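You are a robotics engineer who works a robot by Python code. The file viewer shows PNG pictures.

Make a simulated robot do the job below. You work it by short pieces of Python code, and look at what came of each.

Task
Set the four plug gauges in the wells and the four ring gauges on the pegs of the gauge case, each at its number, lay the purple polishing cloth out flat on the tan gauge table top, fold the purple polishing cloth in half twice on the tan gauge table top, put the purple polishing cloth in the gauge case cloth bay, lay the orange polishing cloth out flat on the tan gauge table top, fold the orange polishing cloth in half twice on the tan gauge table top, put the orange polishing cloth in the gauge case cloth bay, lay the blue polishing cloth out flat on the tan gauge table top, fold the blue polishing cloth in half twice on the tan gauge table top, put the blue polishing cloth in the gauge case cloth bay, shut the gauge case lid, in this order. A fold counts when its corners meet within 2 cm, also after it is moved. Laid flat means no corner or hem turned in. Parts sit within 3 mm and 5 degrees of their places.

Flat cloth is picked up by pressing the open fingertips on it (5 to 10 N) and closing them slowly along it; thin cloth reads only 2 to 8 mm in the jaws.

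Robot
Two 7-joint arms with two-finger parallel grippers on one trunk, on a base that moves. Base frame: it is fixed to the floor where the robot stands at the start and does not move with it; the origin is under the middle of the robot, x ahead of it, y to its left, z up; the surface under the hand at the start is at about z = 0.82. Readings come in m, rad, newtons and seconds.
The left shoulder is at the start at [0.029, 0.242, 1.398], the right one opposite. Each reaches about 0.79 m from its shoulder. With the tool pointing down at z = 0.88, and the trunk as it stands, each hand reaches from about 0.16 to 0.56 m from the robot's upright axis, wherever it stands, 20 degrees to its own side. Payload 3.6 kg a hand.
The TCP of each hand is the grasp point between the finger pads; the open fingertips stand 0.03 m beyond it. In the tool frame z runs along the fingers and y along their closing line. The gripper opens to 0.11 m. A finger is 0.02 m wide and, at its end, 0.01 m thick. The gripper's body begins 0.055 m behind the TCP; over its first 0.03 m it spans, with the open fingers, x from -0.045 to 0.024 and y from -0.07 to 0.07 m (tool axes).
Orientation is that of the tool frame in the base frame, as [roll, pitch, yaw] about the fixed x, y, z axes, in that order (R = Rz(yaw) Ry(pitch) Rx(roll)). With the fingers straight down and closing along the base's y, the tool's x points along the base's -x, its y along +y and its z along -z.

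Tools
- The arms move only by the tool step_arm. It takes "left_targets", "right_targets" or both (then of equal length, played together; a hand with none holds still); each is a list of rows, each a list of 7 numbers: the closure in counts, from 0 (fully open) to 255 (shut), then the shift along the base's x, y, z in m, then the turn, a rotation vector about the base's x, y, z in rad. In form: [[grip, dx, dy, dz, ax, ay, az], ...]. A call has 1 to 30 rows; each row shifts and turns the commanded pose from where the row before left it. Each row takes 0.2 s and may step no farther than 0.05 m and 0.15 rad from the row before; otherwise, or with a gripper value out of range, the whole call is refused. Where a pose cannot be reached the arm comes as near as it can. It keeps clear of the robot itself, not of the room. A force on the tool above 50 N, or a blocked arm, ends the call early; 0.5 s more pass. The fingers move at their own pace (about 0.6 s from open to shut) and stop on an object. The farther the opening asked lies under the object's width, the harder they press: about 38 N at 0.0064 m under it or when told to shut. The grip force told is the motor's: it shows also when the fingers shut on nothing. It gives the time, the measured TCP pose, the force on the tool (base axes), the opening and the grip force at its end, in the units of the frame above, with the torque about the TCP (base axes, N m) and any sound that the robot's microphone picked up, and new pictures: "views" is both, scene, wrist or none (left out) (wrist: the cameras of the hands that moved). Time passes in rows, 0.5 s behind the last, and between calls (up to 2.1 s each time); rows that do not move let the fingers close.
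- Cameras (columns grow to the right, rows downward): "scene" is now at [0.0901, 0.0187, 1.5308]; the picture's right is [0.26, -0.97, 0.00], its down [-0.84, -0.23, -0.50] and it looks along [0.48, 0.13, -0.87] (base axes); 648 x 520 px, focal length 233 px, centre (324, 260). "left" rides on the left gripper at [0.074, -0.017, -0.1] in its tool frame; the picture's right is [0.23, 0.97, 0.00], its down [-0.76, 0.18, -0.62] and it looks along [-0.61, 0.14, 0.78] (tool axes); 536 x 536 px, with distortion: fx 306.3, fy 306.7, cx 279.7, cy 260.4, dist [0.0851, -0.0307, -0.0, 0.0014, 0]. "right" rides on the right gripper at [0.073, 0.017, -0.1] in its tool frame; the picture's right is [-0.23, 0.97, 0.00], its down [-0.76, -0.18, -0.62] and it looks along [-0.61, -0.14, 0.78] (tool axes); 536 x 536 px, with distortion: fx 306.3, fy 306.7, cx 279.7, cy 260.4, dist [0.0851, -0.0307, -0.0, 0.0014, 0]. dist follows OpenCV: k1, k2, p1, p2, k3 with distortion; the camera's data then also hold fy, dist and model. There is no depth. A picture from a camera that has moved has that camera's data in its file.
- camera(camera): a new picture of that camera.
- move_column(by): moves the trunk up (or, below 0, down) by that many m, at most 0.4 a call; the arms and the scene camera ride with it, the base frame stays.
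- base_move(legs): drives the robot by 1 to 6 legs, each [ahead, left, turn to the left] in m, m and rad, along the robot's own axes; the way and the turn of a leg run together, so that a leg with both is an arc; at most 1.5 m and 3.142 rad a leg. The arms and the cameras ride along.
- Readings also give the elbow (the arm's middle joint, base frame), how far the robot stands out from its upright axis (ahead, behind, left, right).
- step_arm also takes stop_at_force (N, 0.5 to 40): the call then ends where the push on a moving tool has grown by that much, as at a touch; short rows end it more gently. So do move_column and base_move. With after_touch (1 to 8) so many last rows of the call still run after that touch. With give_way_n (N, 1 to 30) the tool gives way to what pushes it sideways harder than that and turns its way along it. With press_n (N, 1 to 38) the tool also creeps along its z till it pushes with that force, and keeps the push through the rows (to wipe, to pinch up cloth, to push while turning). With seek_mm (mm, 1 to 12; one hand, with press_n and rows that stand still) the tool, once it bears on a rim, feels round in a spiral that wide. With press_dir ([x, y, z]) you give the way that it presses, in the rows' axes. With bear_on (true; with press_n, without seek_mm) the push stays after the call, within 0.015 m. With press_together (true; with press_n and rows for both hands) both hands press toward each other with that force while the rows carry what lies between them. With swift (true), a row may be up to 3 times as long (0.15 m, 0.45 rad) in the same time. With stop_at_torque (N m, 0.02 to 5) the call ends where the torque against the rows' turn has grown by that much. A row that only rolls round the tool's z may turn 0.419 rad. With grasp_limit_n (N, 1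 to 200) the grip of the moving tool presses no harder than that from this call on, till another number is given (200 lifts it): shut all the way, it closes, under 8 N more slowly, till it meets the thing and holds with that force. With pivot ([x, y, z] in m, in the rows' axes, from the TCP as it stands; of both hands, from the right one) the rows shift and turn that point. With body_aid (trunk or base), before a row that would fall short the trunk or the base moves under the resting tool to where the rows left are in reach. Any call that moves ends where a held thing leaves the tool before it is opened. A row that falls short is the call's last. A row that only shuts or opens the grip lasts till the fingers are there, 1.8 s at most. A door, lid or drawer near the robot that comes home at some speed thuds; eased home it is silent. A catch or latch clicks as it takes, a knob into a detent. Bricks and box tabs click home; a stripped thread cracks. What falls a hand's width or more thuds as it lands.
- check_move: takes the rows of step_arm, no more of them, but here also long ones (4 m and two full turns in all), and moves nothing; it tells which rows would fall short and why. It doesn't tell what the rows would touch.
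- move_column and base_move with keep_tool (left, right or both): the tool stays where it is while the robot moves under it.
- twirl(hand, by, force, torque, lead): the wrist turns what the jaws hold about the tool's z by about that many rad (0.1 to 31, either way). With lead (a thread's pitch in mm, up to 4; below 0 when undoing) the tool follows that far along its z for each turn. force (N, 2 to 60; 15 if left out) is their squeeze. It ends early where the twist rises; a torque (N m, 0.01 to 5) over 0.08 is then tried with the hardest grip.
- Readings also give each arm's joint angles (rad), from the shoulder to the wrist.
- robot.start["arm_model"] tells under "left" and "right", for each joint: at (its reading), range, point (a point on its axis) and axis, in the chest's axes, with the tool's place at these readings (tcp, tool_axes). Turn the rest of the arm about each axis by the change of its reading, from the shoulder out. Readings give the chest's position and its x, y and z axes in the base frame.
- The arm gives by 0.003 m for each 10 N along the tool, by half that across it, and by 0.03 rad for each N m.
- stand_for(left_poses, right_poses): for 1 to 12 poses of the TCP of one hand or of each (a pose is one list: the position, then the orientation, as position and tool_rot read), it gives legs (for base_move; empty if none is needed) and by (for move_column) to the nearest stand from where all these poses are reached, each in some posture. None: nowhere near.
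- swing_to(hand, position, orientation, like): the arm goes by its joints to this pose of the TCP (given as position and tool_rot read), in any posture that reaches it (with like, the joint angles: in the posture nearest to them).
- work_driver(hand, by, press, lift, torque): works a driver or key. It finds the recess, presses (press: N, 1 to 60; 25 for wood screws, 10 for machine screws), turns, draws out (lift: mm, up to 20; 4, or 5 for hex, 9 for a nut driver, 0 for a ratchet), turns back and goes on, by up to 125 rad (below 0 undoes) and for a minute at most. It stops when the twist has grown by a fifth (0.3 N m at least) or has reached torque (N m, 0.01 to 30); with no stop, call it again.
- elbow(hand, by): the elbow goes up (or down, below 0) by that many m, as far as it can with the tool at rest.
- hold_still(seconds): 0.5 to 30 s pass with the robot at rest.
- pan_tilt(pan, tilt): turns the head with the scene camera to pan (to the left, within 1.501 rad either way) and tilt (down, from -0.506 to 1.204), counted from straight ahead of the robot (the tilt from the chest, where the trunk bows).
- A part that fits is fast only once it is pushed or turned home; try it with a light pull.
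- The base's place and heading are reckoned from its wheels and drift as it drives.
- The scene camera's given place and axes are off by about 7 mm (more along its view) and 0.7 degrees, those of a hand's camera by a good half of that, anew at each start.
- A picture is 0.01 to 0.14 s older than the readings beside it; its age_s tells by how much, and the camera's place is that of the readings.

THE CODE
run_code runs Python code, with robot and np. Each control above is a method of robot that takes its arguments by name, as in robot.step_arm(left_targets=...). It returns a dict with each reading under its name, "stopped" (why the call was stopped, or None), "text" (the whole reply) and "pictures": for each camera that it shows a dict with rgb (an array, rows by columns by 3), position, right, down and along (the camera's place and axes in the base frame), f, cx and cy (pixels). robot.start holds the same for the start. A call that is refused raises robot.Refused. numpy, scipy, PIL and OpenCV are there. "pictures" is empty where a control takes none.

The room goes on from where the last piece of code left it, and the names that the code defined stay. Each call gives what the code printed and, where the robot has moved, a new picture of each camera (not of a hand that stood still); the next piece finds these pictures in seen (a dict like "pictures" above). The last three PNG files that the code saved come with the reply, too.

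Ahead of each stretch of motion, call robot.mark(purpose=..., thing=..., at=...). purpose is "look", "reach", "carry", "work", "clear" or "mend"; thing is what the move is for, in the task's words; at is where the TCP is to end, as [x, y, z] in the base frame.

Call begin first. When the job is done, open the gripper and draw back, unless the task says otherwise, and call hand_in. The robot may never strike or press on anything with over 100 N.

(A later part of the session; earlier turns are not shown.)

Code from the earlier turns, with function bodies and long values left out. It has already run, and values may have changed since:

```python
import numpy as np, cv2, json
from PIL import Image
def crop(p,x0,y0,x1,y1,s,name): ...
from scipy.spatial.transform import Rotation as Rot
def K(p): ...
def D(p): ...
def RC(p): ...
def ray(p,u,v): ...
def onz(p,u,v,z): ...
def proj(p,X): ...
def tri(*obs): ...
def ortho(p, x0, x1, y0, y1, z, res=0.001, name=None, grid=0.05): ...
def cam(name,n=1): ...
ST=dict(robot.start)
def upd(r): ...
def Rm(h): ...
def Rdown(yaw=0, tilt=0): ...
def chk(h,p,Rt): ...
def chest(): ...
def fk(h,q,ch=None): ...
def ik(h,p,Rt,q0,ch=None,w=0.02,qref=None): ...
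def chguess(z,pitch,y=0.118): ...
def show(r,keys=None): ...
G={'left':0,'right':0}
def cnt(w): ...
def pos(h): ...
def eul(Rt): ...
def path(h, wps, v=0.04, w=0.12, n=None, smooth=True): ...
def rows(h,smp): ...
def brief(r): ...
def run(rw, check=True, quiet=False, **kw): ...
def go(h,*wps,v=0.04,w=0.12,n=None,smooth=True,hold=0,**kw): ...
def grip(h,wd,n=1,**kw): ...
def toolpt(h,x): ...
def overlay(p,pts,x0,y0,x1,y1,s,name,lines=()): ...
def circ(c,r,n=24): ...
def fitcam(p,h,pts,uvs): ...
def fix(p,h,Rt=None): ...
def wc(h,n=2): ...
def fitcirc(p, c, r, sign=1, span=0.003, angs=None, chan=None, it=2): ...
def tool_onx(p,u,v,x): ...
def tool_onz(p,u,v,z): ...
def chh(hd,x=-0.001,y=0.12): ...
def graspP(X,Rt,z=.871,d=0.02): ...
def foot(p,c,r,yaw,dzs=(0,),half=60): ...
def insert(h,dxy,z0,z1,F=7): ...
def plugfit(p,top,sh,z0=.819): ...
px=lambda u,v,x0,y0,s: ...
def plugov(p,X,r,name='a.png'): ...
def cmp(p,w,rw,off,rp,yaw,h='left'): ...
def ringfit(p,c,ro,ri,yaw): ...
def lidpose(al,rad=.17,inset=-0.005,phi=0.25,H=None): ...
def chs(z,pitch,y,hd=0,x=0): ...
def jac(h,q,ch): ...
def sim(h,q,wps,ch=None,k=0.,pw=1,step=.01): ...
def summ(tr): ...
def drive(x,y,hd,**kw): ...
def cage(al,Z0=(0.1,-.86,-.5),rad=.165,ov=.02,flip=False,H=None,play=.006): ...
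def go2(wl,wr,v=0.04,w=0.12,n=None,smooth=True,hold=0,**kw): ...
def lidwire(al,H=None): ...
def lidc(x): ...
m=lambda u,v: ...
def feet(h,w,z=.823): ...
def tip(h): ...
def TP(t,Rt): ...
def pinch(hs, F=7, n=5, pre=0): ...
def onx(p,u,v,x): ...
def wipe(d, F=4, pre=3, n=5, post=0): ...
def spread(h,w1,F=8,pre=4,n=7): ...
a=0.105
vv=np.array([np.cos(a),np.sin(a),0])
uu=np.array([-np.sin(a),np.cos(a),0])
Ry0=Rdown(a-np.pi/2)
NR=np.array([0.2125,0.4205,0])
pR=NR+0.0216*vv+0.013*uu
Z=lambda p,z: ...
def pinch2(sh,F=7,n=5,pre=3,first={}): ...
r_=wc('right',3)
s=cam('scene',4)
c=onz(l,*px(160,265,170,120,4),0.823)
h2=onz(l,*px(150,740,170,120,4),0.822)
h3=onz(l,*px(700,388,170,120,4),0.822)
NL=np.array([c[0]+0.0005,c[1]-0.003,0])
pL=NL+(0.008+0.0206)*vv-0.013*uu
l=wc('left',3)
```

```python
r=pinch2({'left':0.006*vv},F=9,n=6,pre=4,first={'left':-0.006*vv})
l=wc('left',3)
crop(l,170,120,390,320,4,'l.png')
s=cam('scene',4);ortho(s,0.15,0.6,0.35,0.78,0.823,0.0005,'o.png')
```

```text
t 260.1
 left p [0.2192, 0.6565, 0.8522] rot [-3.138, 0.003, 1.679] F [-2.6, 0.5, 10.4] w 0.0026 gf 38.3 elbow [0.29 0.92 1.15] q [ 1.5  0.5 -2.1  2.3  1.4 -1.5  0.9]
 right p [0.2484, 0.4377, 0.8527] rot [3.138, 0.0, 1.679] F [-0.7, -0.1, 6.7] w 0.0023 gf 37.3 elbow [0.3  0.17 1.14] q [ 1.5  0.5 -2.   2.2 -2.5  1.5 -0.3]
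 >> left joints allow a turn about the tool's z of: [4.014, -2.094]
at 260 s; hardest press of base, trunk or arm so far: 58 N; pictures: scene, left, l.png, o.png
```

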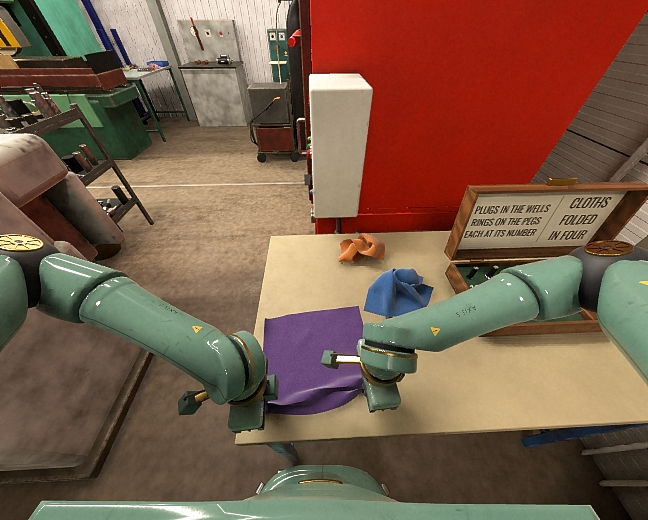

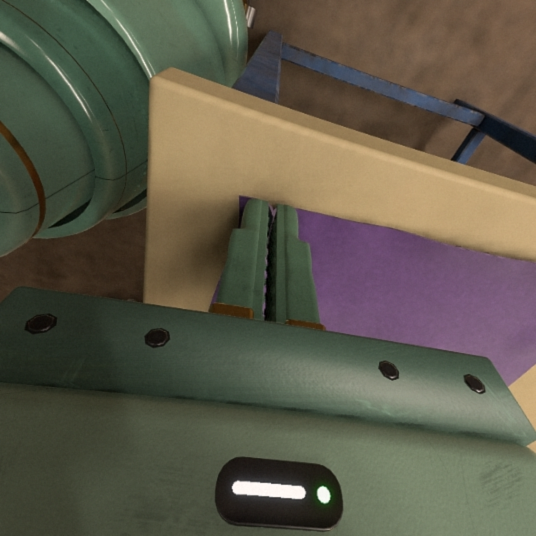

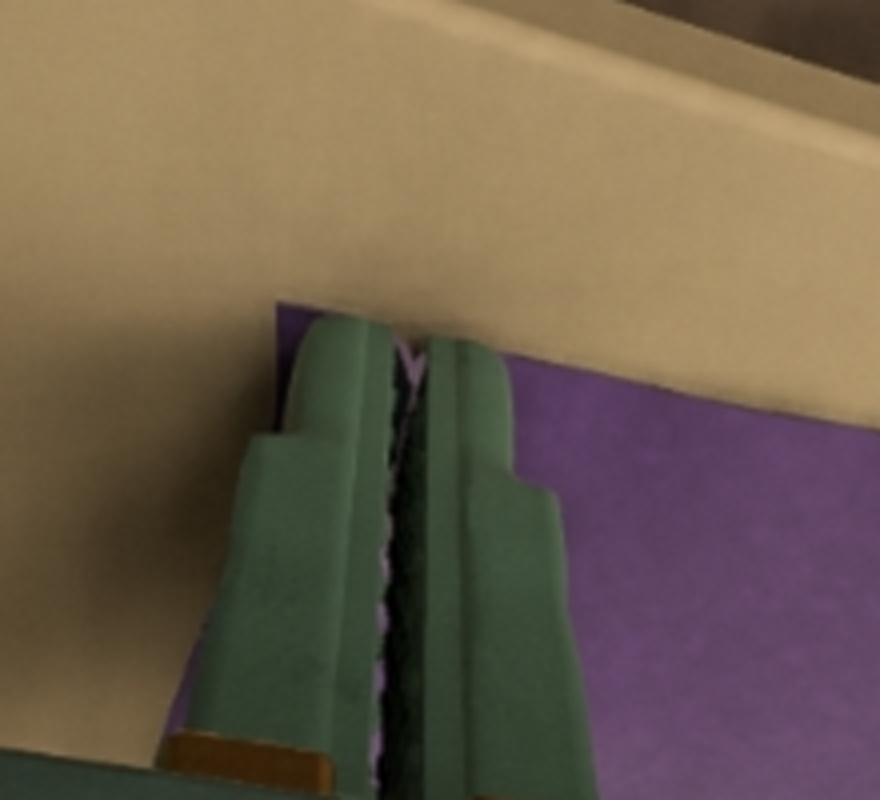

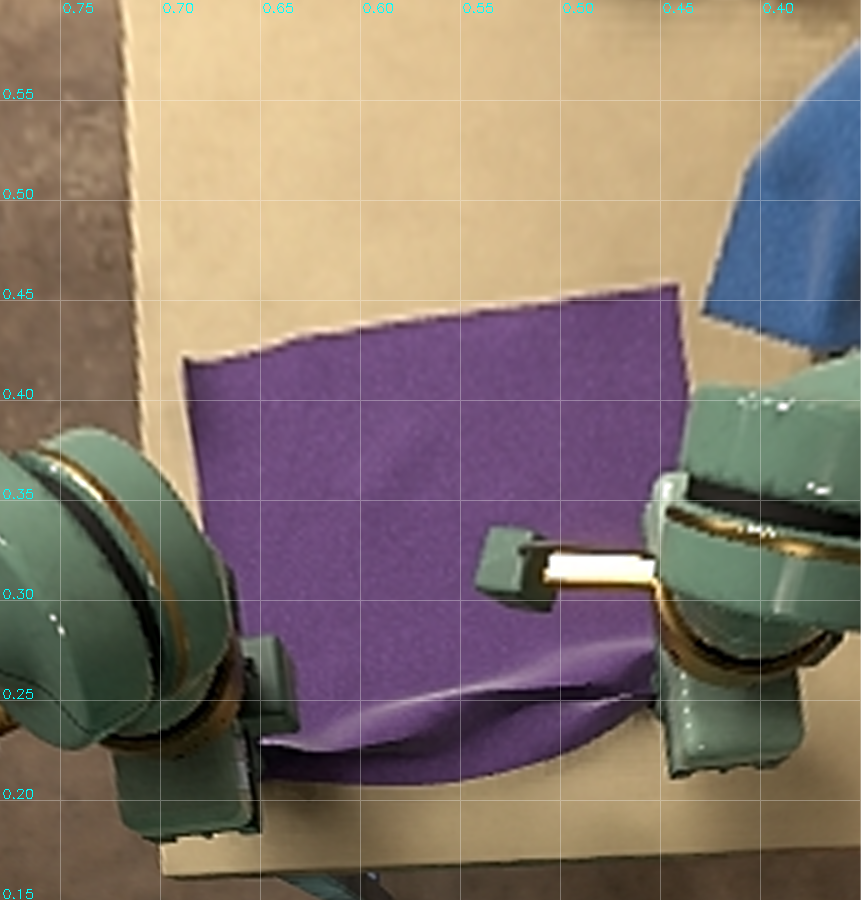

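```python
def arc(h,E,R1,H=0.07,f0=0,f1=1,S=None,R0=None,k=9):
    # fingertip path on a half ellipse from S to E; f = share of the half turn
    out=[]
    for f in np.linspace(f0,f1,k+1)[1:]:
        ph=f*np.pi;t=S+(np.array(E)-S)*(1-np.cos(ph))/2+np.array([0,0,H*np.sin(ph)])
        g=min(1,max(0,(f-0.08)/0.6));Rt=Rot.from_rotvec((R1*R0.inv()).as_rotvec()*g)*R0
        out.append((TP(t,Rt),Rt,0.0))
    return out
SL,SR=tip('left'),tip('right');R1=Rot.from_rotvec(uu*0.48)*Ry0
EL=np.array([0.3637,0.667,0.831]);ER=np.array([0.410,0.444,0.831])
robot.mark(purpose='work',thing='purple polishing cloth',at=list(TP(EL,R1)))
r=go2(arc('left',EL,R1,0.068,0,0.84,SL,Ry0),arc('right',ER,R1,0.072,0,0.84,SR,Ry0),v=0.018)
l=wc('left',3);r_=wc('right',3)
s=cam('scene',4);ortho(s,0.15,0.6,0.35,0.78,0.823,0.0005,'o.png')
crop(l,100,60,536,400,2.2,'l.png');crop(r_,100,60,536,400,2.2,'r.png')
```

```text
t 263.5
 left p [0.3695, 0.6679, 0.8877] rot [-2.669, -0.002, 1.676] F [-0.1, -2.3, 0.4] w 0.0023 gf 37.5 elbow [0.3  0.9  1.17] q [ 1.6  0.5 -1.9  1.5  2.4 -1.7 -0. ]
 right p [0.4146, 0.4448, 0.8888] rot [-2.667, -0.002, 1.677] F [-0.7, 2.9, 0.0] w 0.0023 gf 38.1 elbow [0.32 0.25 1.17] q [ 1.6  0.2 -1.9  1.2 -1.7  1.8 -1.4]
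 >> left joints allow a turn about the tool's z of: [3.665, -3.491]
 >> right joints allow a turn about the tool's z of: [4.712, -1.571]
at 264 s; hardest press of base, trunk or arm so far: 58 N; pictures: scene, right, left, o.png, l.png, r.png
```

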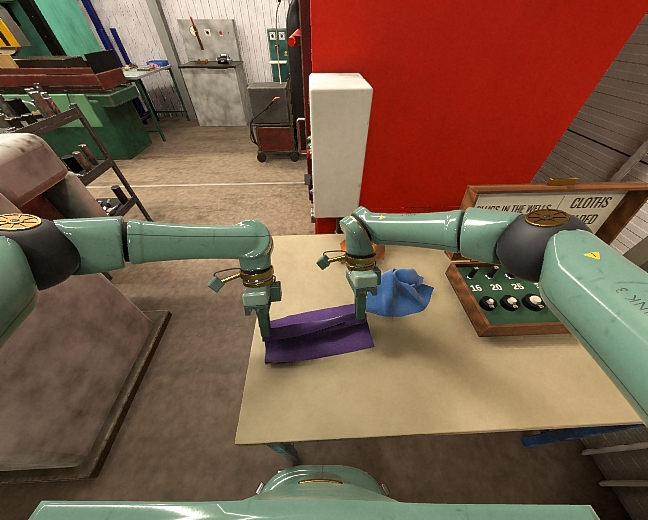

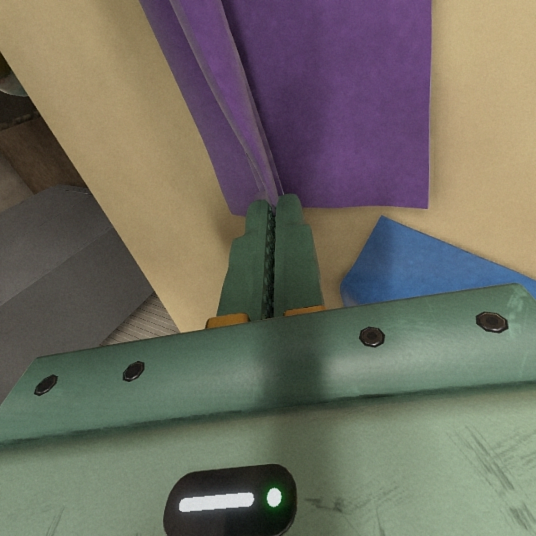

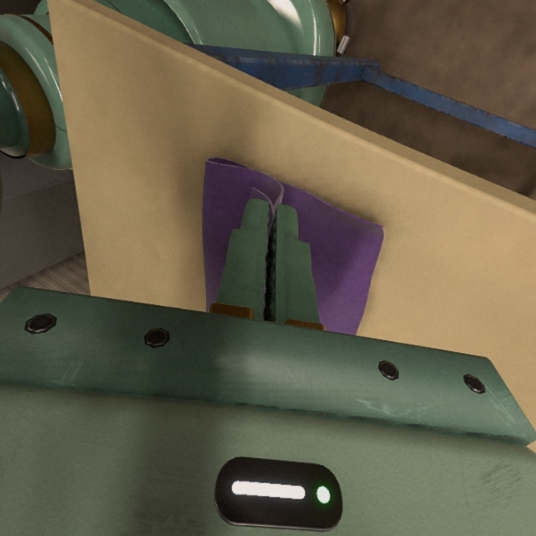

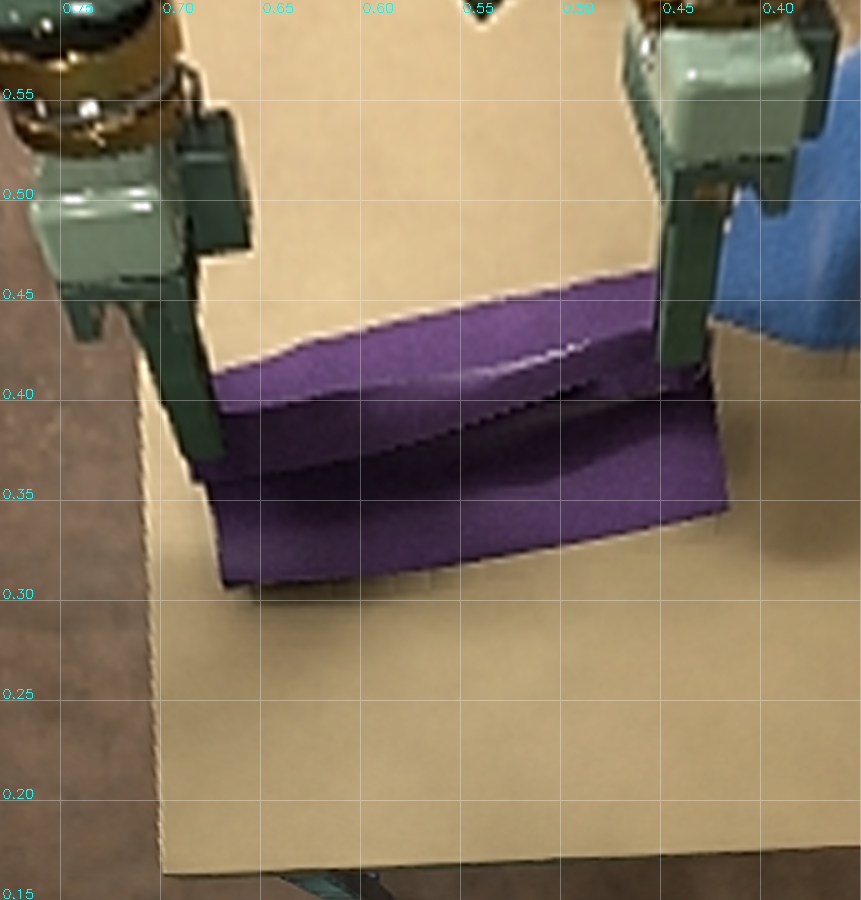

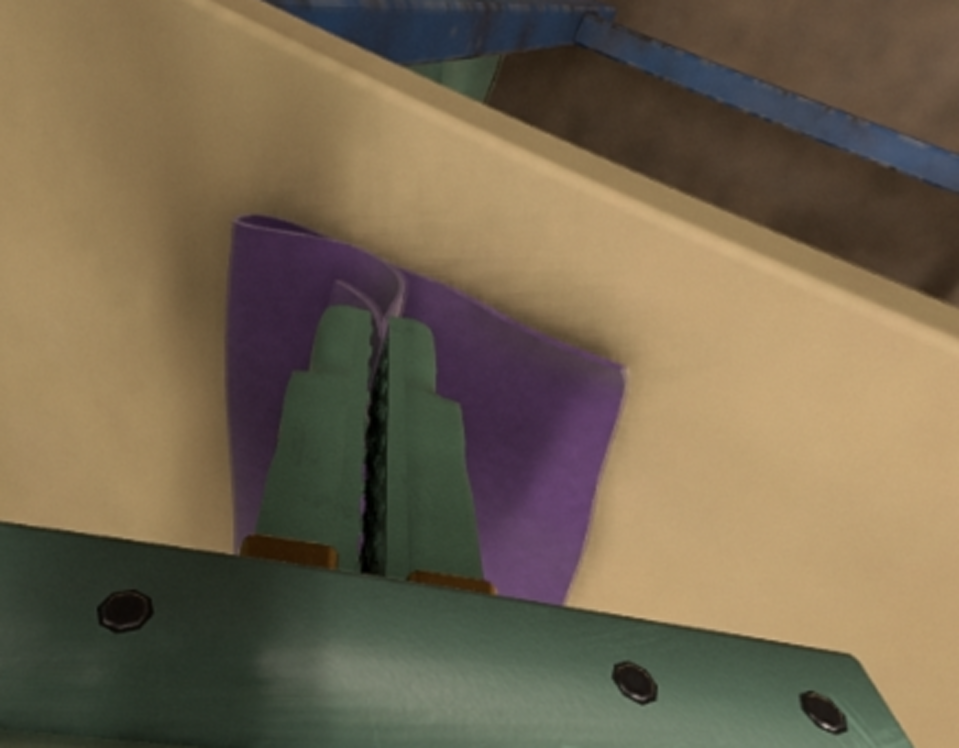

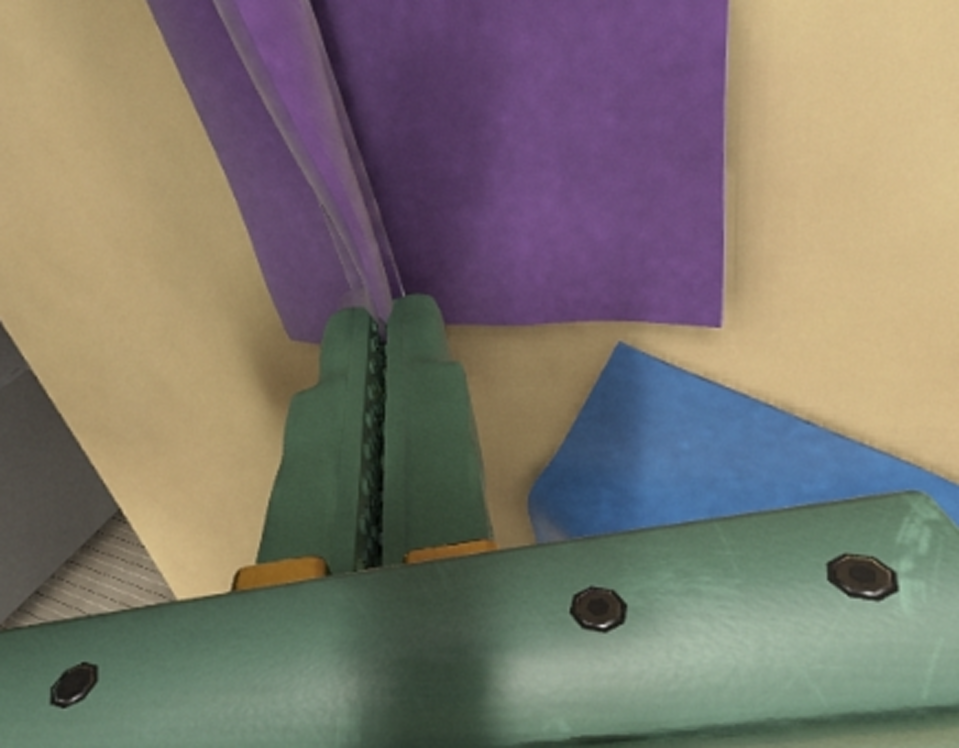

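```python
for z in (0.822,0.83):
    print('FL',onz(l,*px(627,370,100,60,2.2),z),'FR',onz(r_,*px(721,326,100,60,2.2),z))
print('far hem L',onz(l,*px(570,600,100,60,2.2),.822),'R',onz(r_,*px(728,5,100,60,2.2),.822))
print('left hem',onz(l,*px(420,277,100,60,2.2),.822),'fold',onz(l,*px(234,220,100,60,2.2),.826),'right fold',onz(r_,*px(288,338,100,60,2.2),.826),'right hem',onz(r_,*px(470,325,100,60,2.2),.822))
print(tip('left'),tip('right'))
```

```text
FL [0.4081 0.6767 0.822 ] FR [0.4629 0.4331 0.822 ]
FL [0.4075 0.6804 0.83  ] FR [0.4631 0.4381 0.83  ]
far hem L [0.433  0.6015 0.822 ] R [0.4528 0.4948 0.822 ]
left hem [0.3501 0.6712 0.822 ] fold [0.2941 0.6598 0.826 ] right fold [0.3395 0.4121 0.826 ] right hem [0.4017 0.4243 0.822 ]
[0.3559 0.6665 0.861 ] [0.401  0.4434 0.8621]
at 264 s; hardest press of base, trunk or arm so far: 58 N; pictures: none, as the robot has not moved
```

```python
a=0.16;v2=np.array([np.cos(a),np.sin(a),0]);u2=np.array([-np.sin(a),np.cos(a),0]);Ry2=Rdown(a-np.pi/2);R2=Rot.from_rotvec(u2*0.48)*Ry2;R3=Rot.from_rotvec(u2*0.3)*Ry2
EL=np.array([0.362,0.659,0.832]);ER=np.array([0.416,0.443,0.832])
robot.mark(purpose='work',thing='purple polishing cloth',at=list(TP(EL,R2)))
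r=go2([(TP(EL+[0,0,.012],R2),R2,0),(TP(EL,R2),R2,0)],[(TP(ER+[-0.003,0,.012],R2),R2,0),(TP(ER,R2),R2,0)],v=0.012,quiet=True)
robot.mark(purpose='clear',thing='purple polishing cloth',at=list(TP(EL+0.045*v2+[0,0,.04],R3)))
rel=lambda E:[(TP(E+0.013*v2+[0,0,.0095],R2),R2,0.036),(TP(E+0.03*v2+[0,0,.018],R3),R3,0.045),(TP(E+0.045*v2+[0,0,.04],R3),R3,0.045)]
r=go2(rel(EL),rel(ER),v=0.008)
l=wc('left',3);r_=wc('right',3)
s=cam('scene',4);ortho(s,0.25,0.55,0.35,0.75,0.823,0.0004,'o.png')
crop(l,100,60,536,400,2.2,'l.png');crop(r_,100,60,536,400,2.2,'r.png')
```

```text
t 267.3
 left p [0.4153, 0.6679, 0.9009] rot [-2.838, 0.002, 1.738] F [-0.7, 0.4, 0.2] w 0.0455 gf 0.0 elbow [0.31 0.89 1.18] q [ 1.6  0.5 -1.9  1.5  2.3 -1.6  0. ]
 right p [0.4693, 0.4518, 0.9004] rot [-2.841, 0.002, 1.73] F [0.4, 0.3, 0.2] w 0.0452 gf 0.0 elbow [0.33 0.27 1.18] q [ 1.6  0.2 -1.9  1.  -1.8  1.7 -1.4]
 >> left joints allow a turn about the tool's z of: [3.665, -3.316]
 >> right joints allow a turn about the tool's z of: [4.538, -1.571]
at 267 s; hardest press of base, trunk or arm so far: 58 N; pictures: scene, right, left, o.png, l.png, r.png
```

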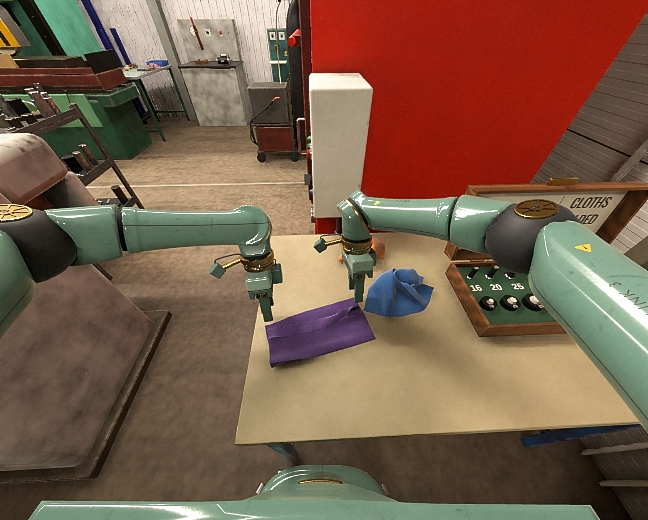

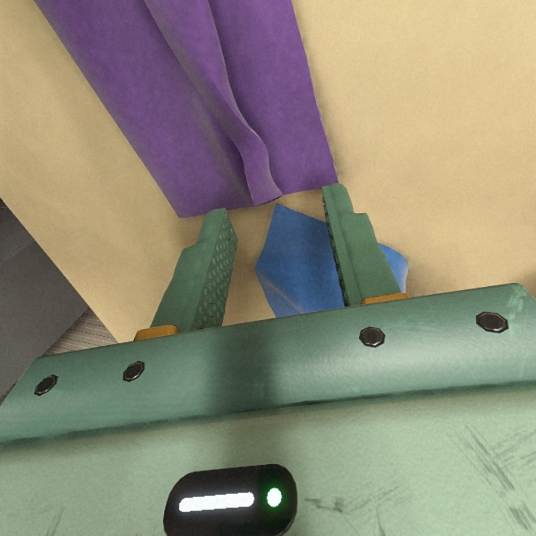

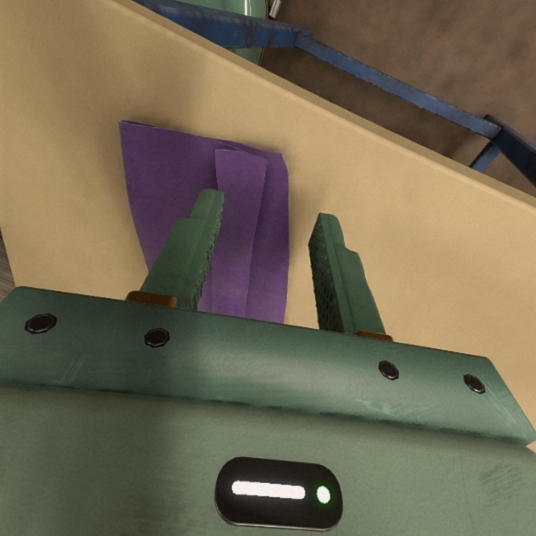

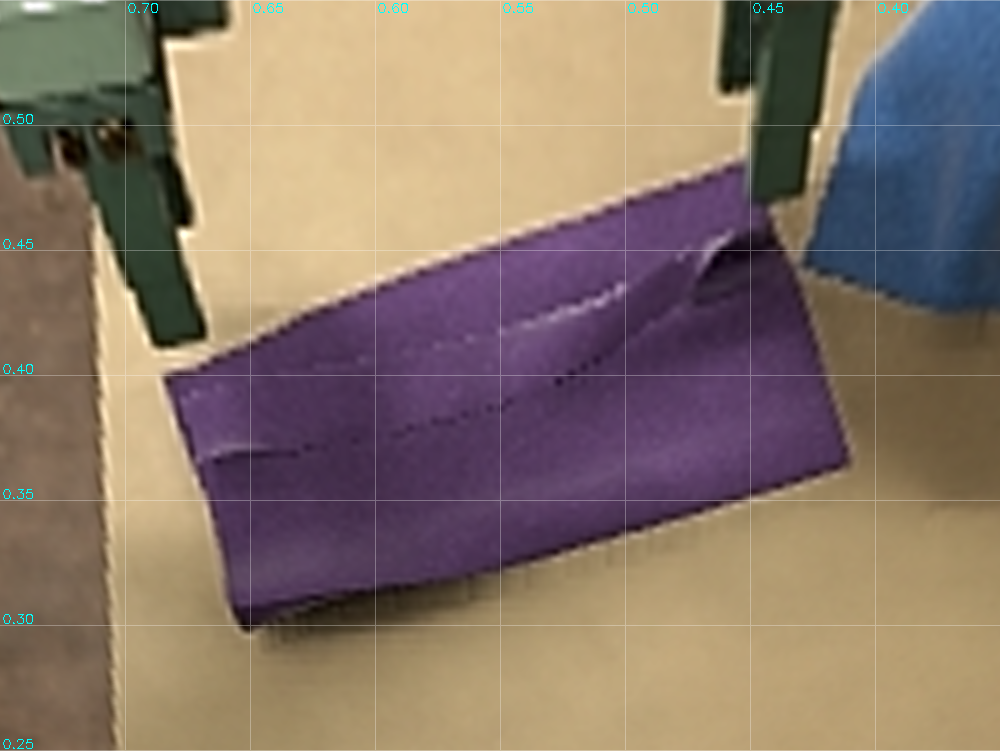

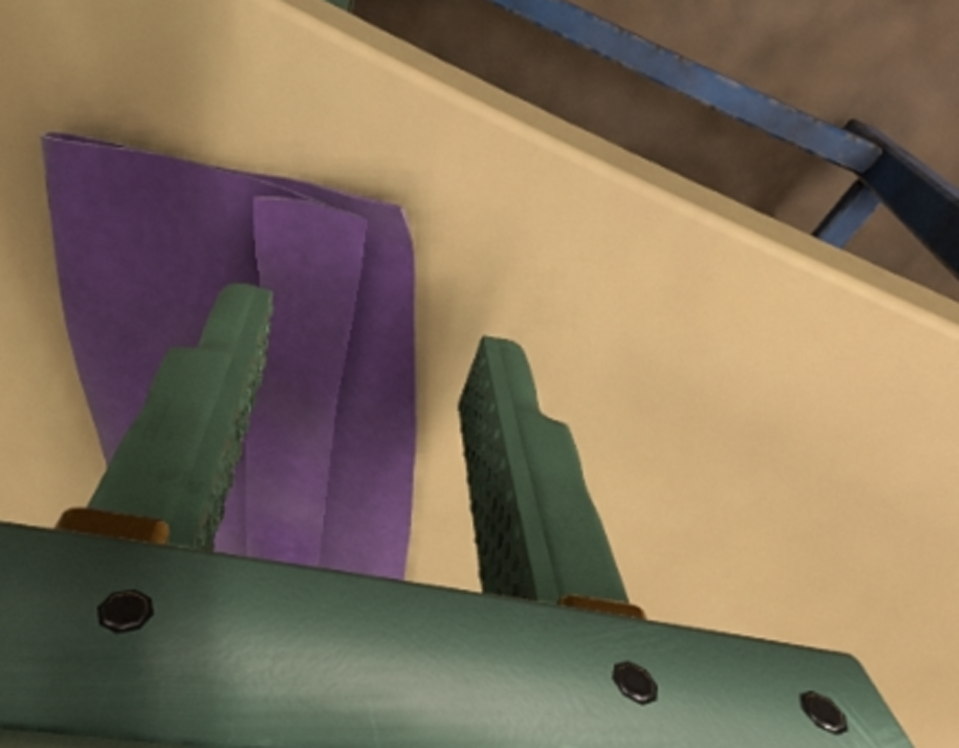

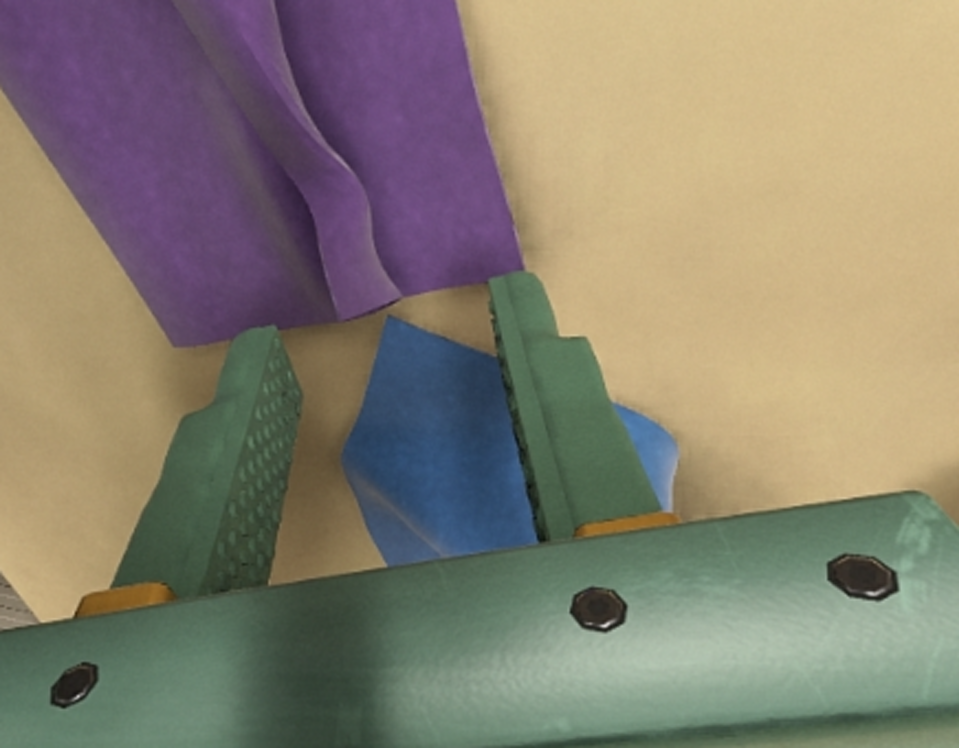

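```python
l=wc('left',6);r_=wc('right',6)
def gam(name,top=200,g=0.7):
    im=np.array(Image.open(name)).astype(float);Image.fromarray(np.clip(255*(im/top)**g,0,255).astype(np.uint8)).save(name)
crop(l,100,100,320,240,4.5,'l.png');gam('l.png')
crop(r_,160,90,360,240,5,'r.png');gam('r.png')
a_=ortho(l,0.27,0.51,0.55,0.70,0.825,0.0003,'o1.png',0.02);b_=ortho(r_,0.27,0.51,0.39,0.55,0.825,0.0003,'o2.png',0.02)
Image.fromarray(np.hstack([np.array(Image.open('o1.png')),np.array(Image.open('o2.png'))])).save('o.png');gam('o.png')
import os;os.remove('o1.png');os.remove('o2.png')
print(l['position'],r_['position'])
```

```text
[0.4204 0.7494 1.0008] [0.5032 0.5324 0.9905]
at 267 s; hardest press of base, trunk or arm so far: 58 N; pictures: l.png, r.png, o.png
```

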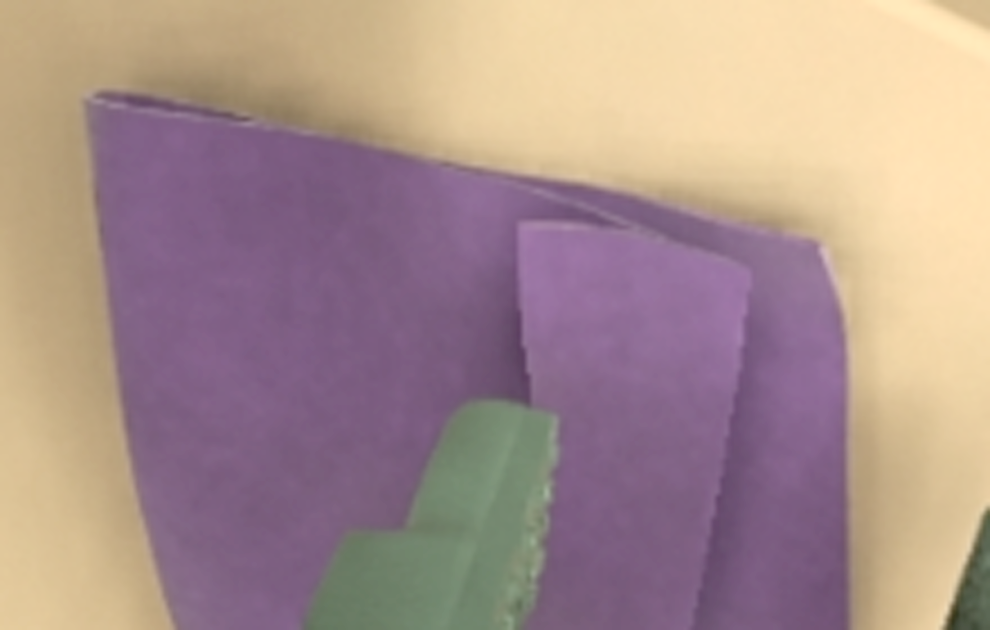

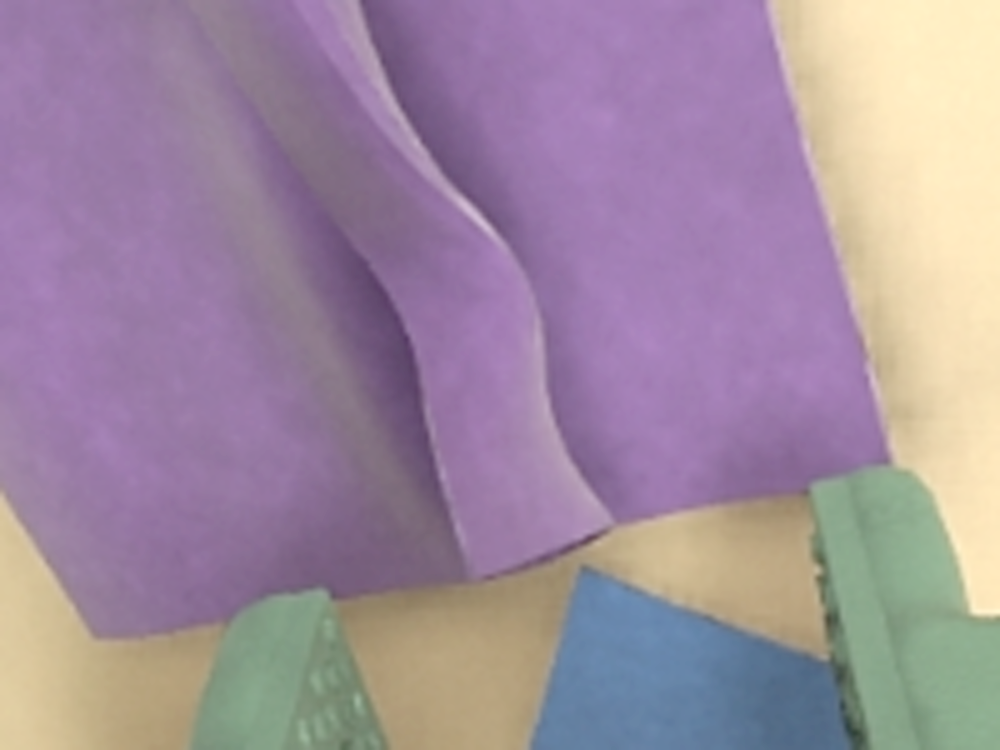

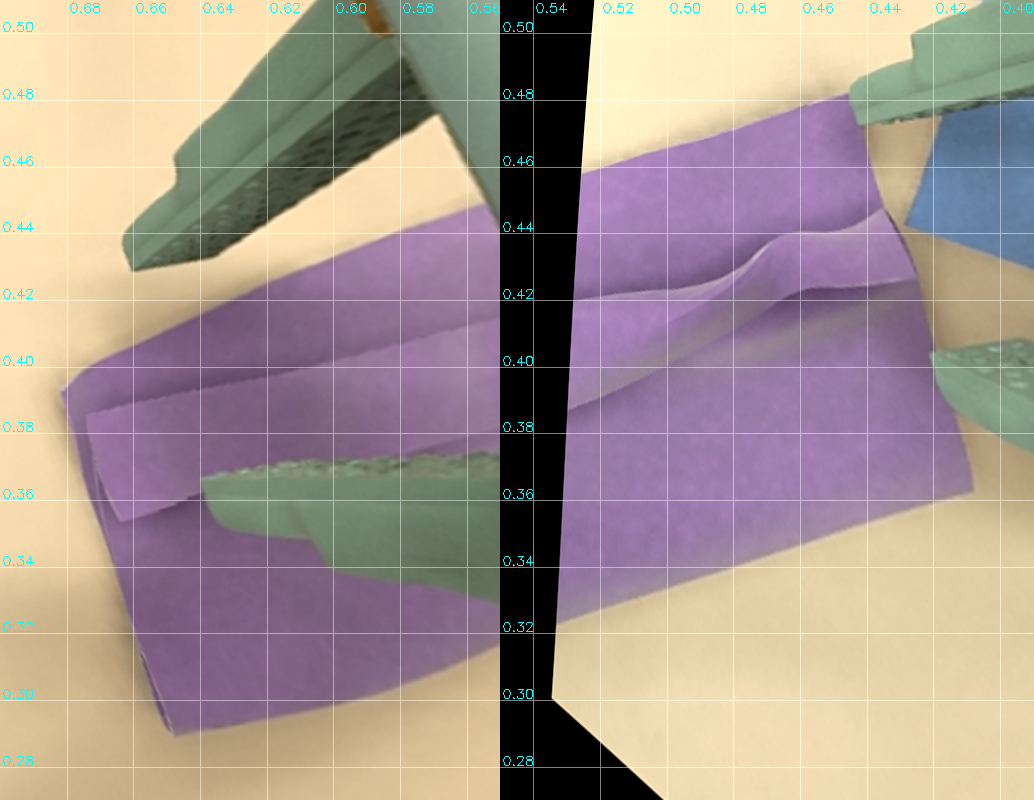

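```python
def axes(a): return np.array([np.cos(a),np.sin(a),0]),np.array([-np.sin(a),np.cos(a),0])
v3,u3=axes(0.27);R4=Rot.from_rotvec(u3*0.012)*Rdown(0.27-np.pi/2)
c3=np.array([0.3607,0.6513,0])
robot.mark(purpose='mend',thing='purple polishing cloth',at=Z(c3,0.86))
r=go('left',(Z(c3+0.01*v3,0.89),R4,0.0695),(Z(c3,0.872),R4,0.0695),(Z(c3,0.862),R4,0.0695),v=0.02,quiet=True)
l=wc('left',4);overlay(l,[],160,120,400,300,4,'l.png',feet('left',ST['left_width'],0.823));gam('l.png');print(ST['left_torque'],ST['left_ft_force'])
```

```text
[0.03, -0.03, -0.03] [-0.2, -0.2, 0.3]
at 269 s; hardest press of base, trunk or arm so far: 58 N; pictures: scene, left, l.png
```

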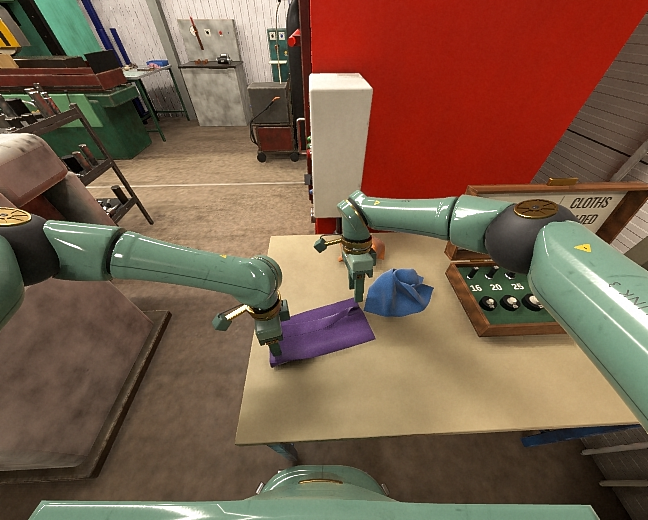

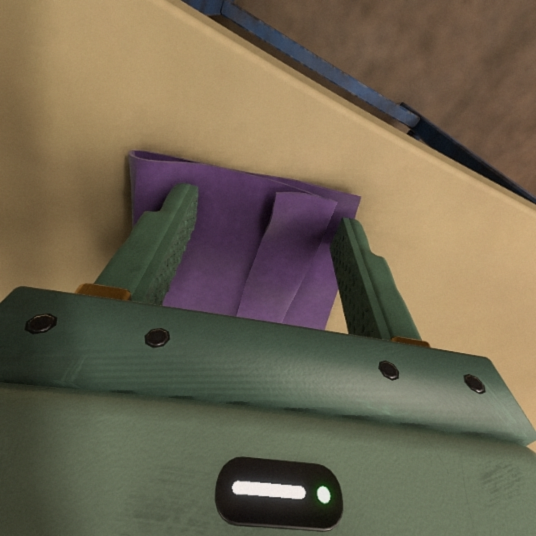

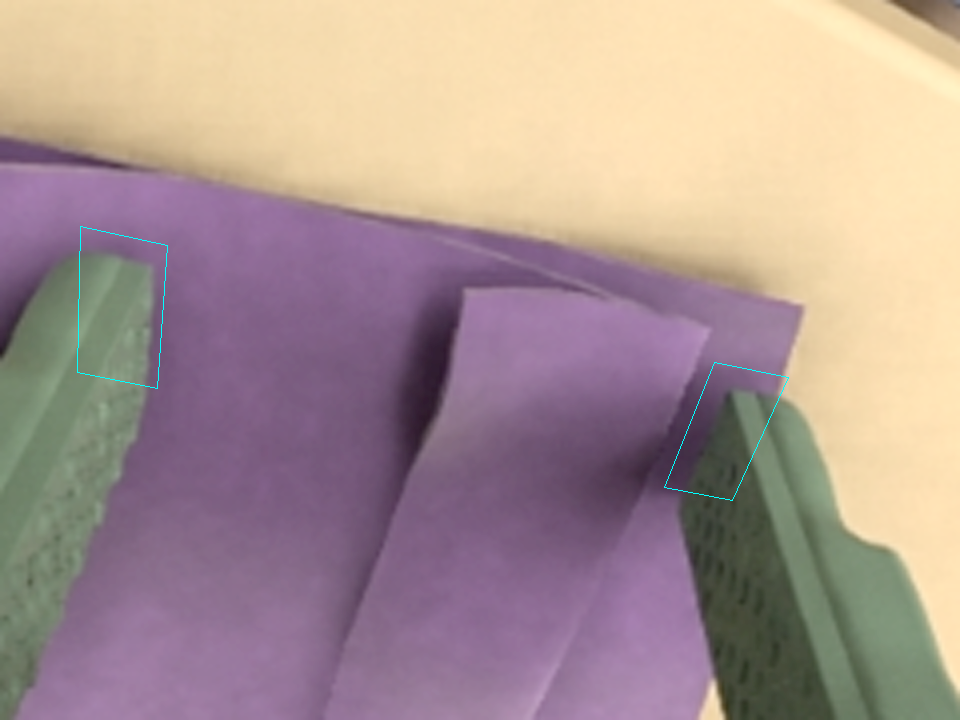

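```python
T0=np.array(ST['left_torque']);F0=np.array(ST['left_ft_force'])
r=run({'left':[[G['left'],0.001,0,0,0,0,0]]+[[G['left'],0,0,0,0,0,0]]*4},check=False,press_n=5)
dT=np.array(ST['left_torque'])-T0;dF=np.array(ST['left_ft_force'])-F0
print(dT,dF,'cop along v',(-(dT@u3)-0.03*(dF@v3))/dF[2])
l=wc('left',4);crop(l,110,120,400,300,3.4,'l.png');gam('l.png')
```

```text
t 270.2
 left p [0.3625, 0.6508, 0.8542] rot [-3.13, 0.0, 1.838] F [-0.6, 0.5, 2.4] w 0.0692 gf 0.0 elbow [0.3  0.9  1.18] q [ 1.6  0.5 -2.   1.9  1.7 -1.3  0.5]
 right p [0.4696, 0.4517, 0.901] rot [-2.843, 0.002, 1.73] F [0.3, 0.1, 0.0] w 0.0452 gf 0.1 elbow [0.33 0.27 1.18] q [ 1.6  0.2 -1.9  1.  -1.8  1.7 -1.4]
 >> left joints allow a turn about the tool's z of: [3.491, -2.618]
[ 0.   -0.03  0.01] [-0.4  0.7  2.1] cop along v 0.016608103560429497
at 270 s; hardest press of base, trunk or arm so far: 58 N; pictures: scene, left, l.png
```

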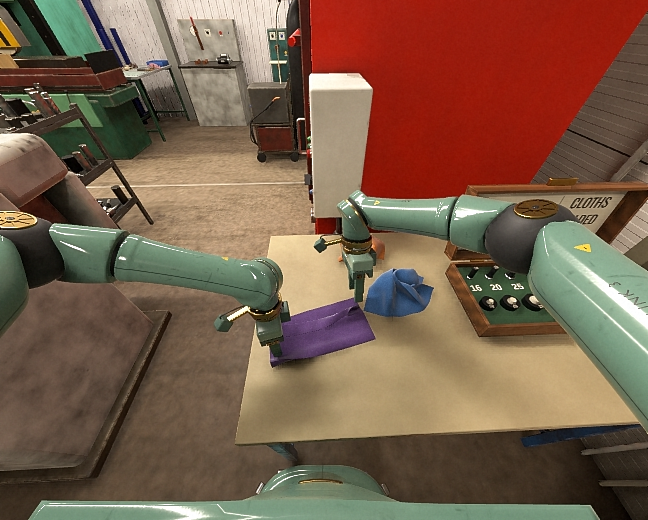

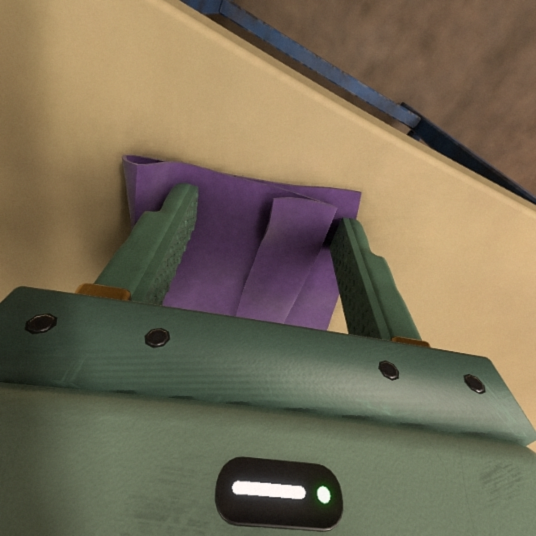

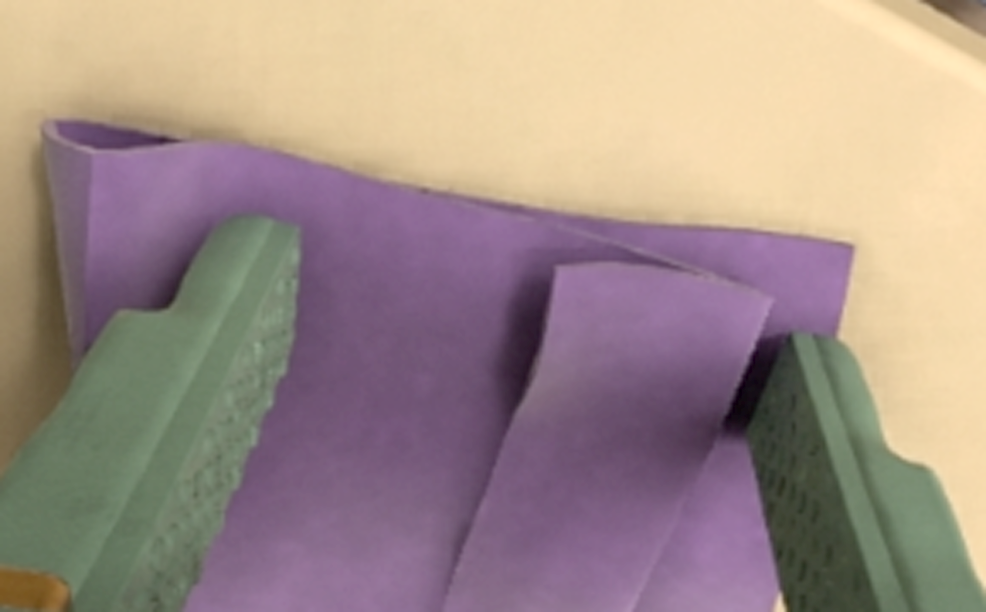

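```python
def spread2(spec,F=5,pre=1,n=6):
    # spec: hand -> (final width, shift)
    rw={}
    for h,(w1,d) in spec.items():
        rw[h]=[[G[h],0,0,0,0,0,0]]*pre+[[float(g),float(d[0]/n),float(d[1]/n),-1e-4,0,0,0] for g in np.linspace(G[h],cnt(w1),n+1)[1:]]
    return run(rw,check=False,press_n=F)
r=spread2({'left':(0.0935,-0.012*v3)})
l=wc('left',4);crop(l,70,110,400,300,3,'l.png');gam('l.png')
s=cam('scene',4);ortho(s,0.25,0.55,0.35,0.75,0.823,0.0004,'o.png')
```

```text
t 271.8
 left p [0.352, 0.6483, 0.8539] rot [-3.136, 0.0, 1.837] F [1.5, 0.6, 6.5] w 0.0933 gf 0.1 elbow [0.3  0.9  1.18] q [ 1.6  0.5 -2.   1.9  1.7 -1.3  0.5]
 right p [0.4696, 0.4517, 0.9009] rot [-2.843, 0.002, 1.73] F [0.2, 0.3, 0.1] w 0.0452 gf 0.0 elbow [0.33 0.27 1.18] q [ 1.6  0.2 -1.9  1.  -1.8  1.7 -1.4]
 >> left joints allow a turn about the tool's z of: [3.491, -2.443]
at 272 s; hardest press of base, trunk or arm so far: 58 N; pictures: scene, left, l.png, o.png
```

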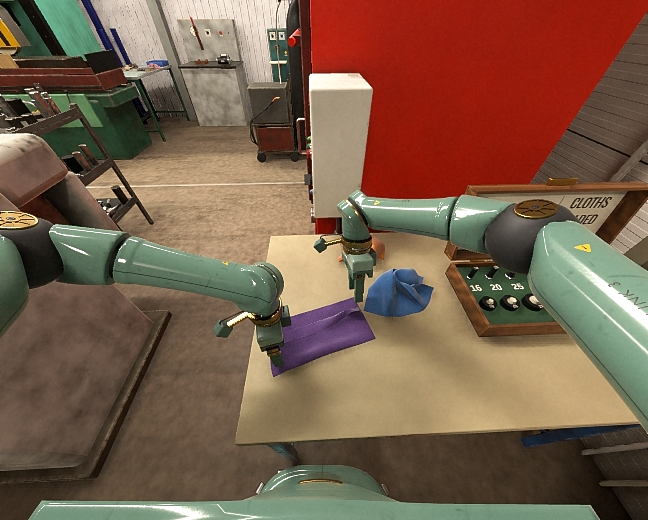

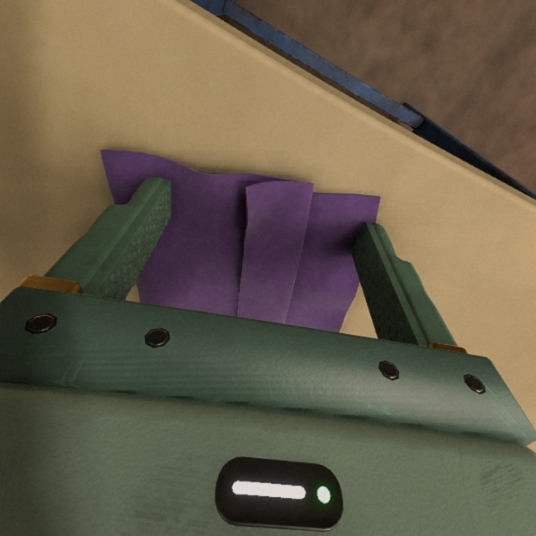

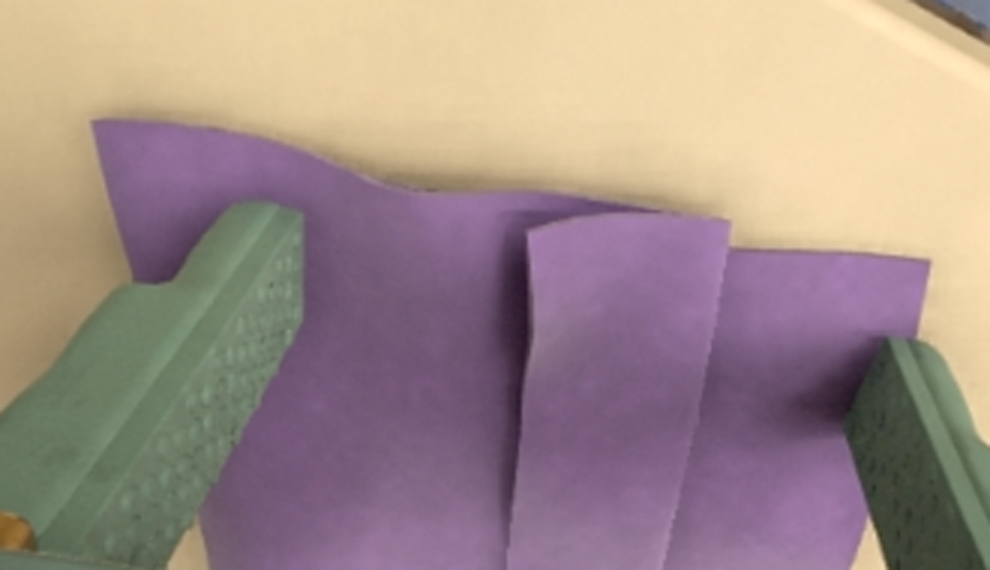

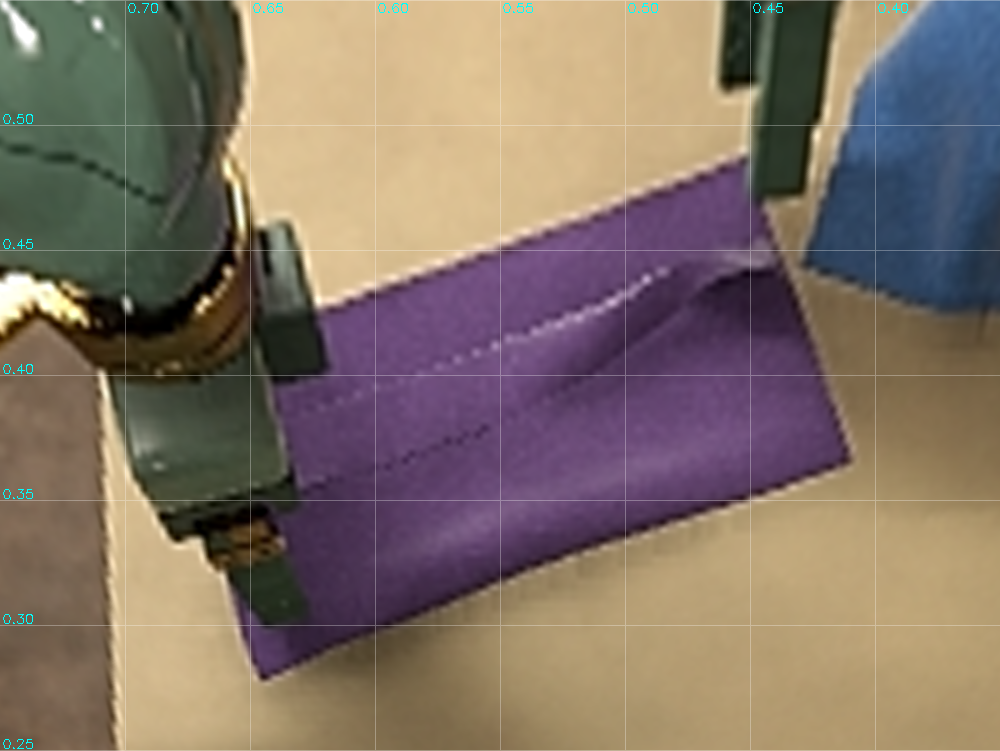

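```python
v4,u4=axes(0.34);R5=Rdown(0.34-np.pi/2)
cL=np.array([0.343,0.622,0]);cR=np.array([0.412,0.455,0])
robot.mark(purpose='mend',thing='purple polishing cloth',at=Z(cL,0.88))
r=go2([([0.352,0.648,0.875],R4,0.0935),(Z(cL,0.885),R5,0.02)],[([0.44,0.453,0.90],Rot.from_rotvec(u4*0.15)*R5,0.03),(Z(cR,0.888),R5,0.02)],v=0.015,quiet=True)
l=wc('left',5);r_=wc('right',5)
a_=ortho(l,0.26,0.50,0.55,0.70,0.825,0.0003,'o1.png',0.02);b_=ortho(r_,0.26,0.50,0.39,0.55,0.825,0.0003,'o2.png',0.02)
def side(n1,n2,out):
    Image.fromarray(np.hstack([np.array(Image.open(n1)),np.array(Image.open(n2))])).save(out);os.remove(n1);os.remove(n2)
side('o1.png','o2.png','o.png');gam('o.png')
crop(l,150,90,400,300,3.6,'l.png');gam('l.png');crop(r_,150,90,400,300,3.6,'r.png');gam('r.png')
```

```text
at 273 s; hardest press of base, trunk or arm so far: 58 N; pictures: scene, right, left, o.png, l.png, r.png
```

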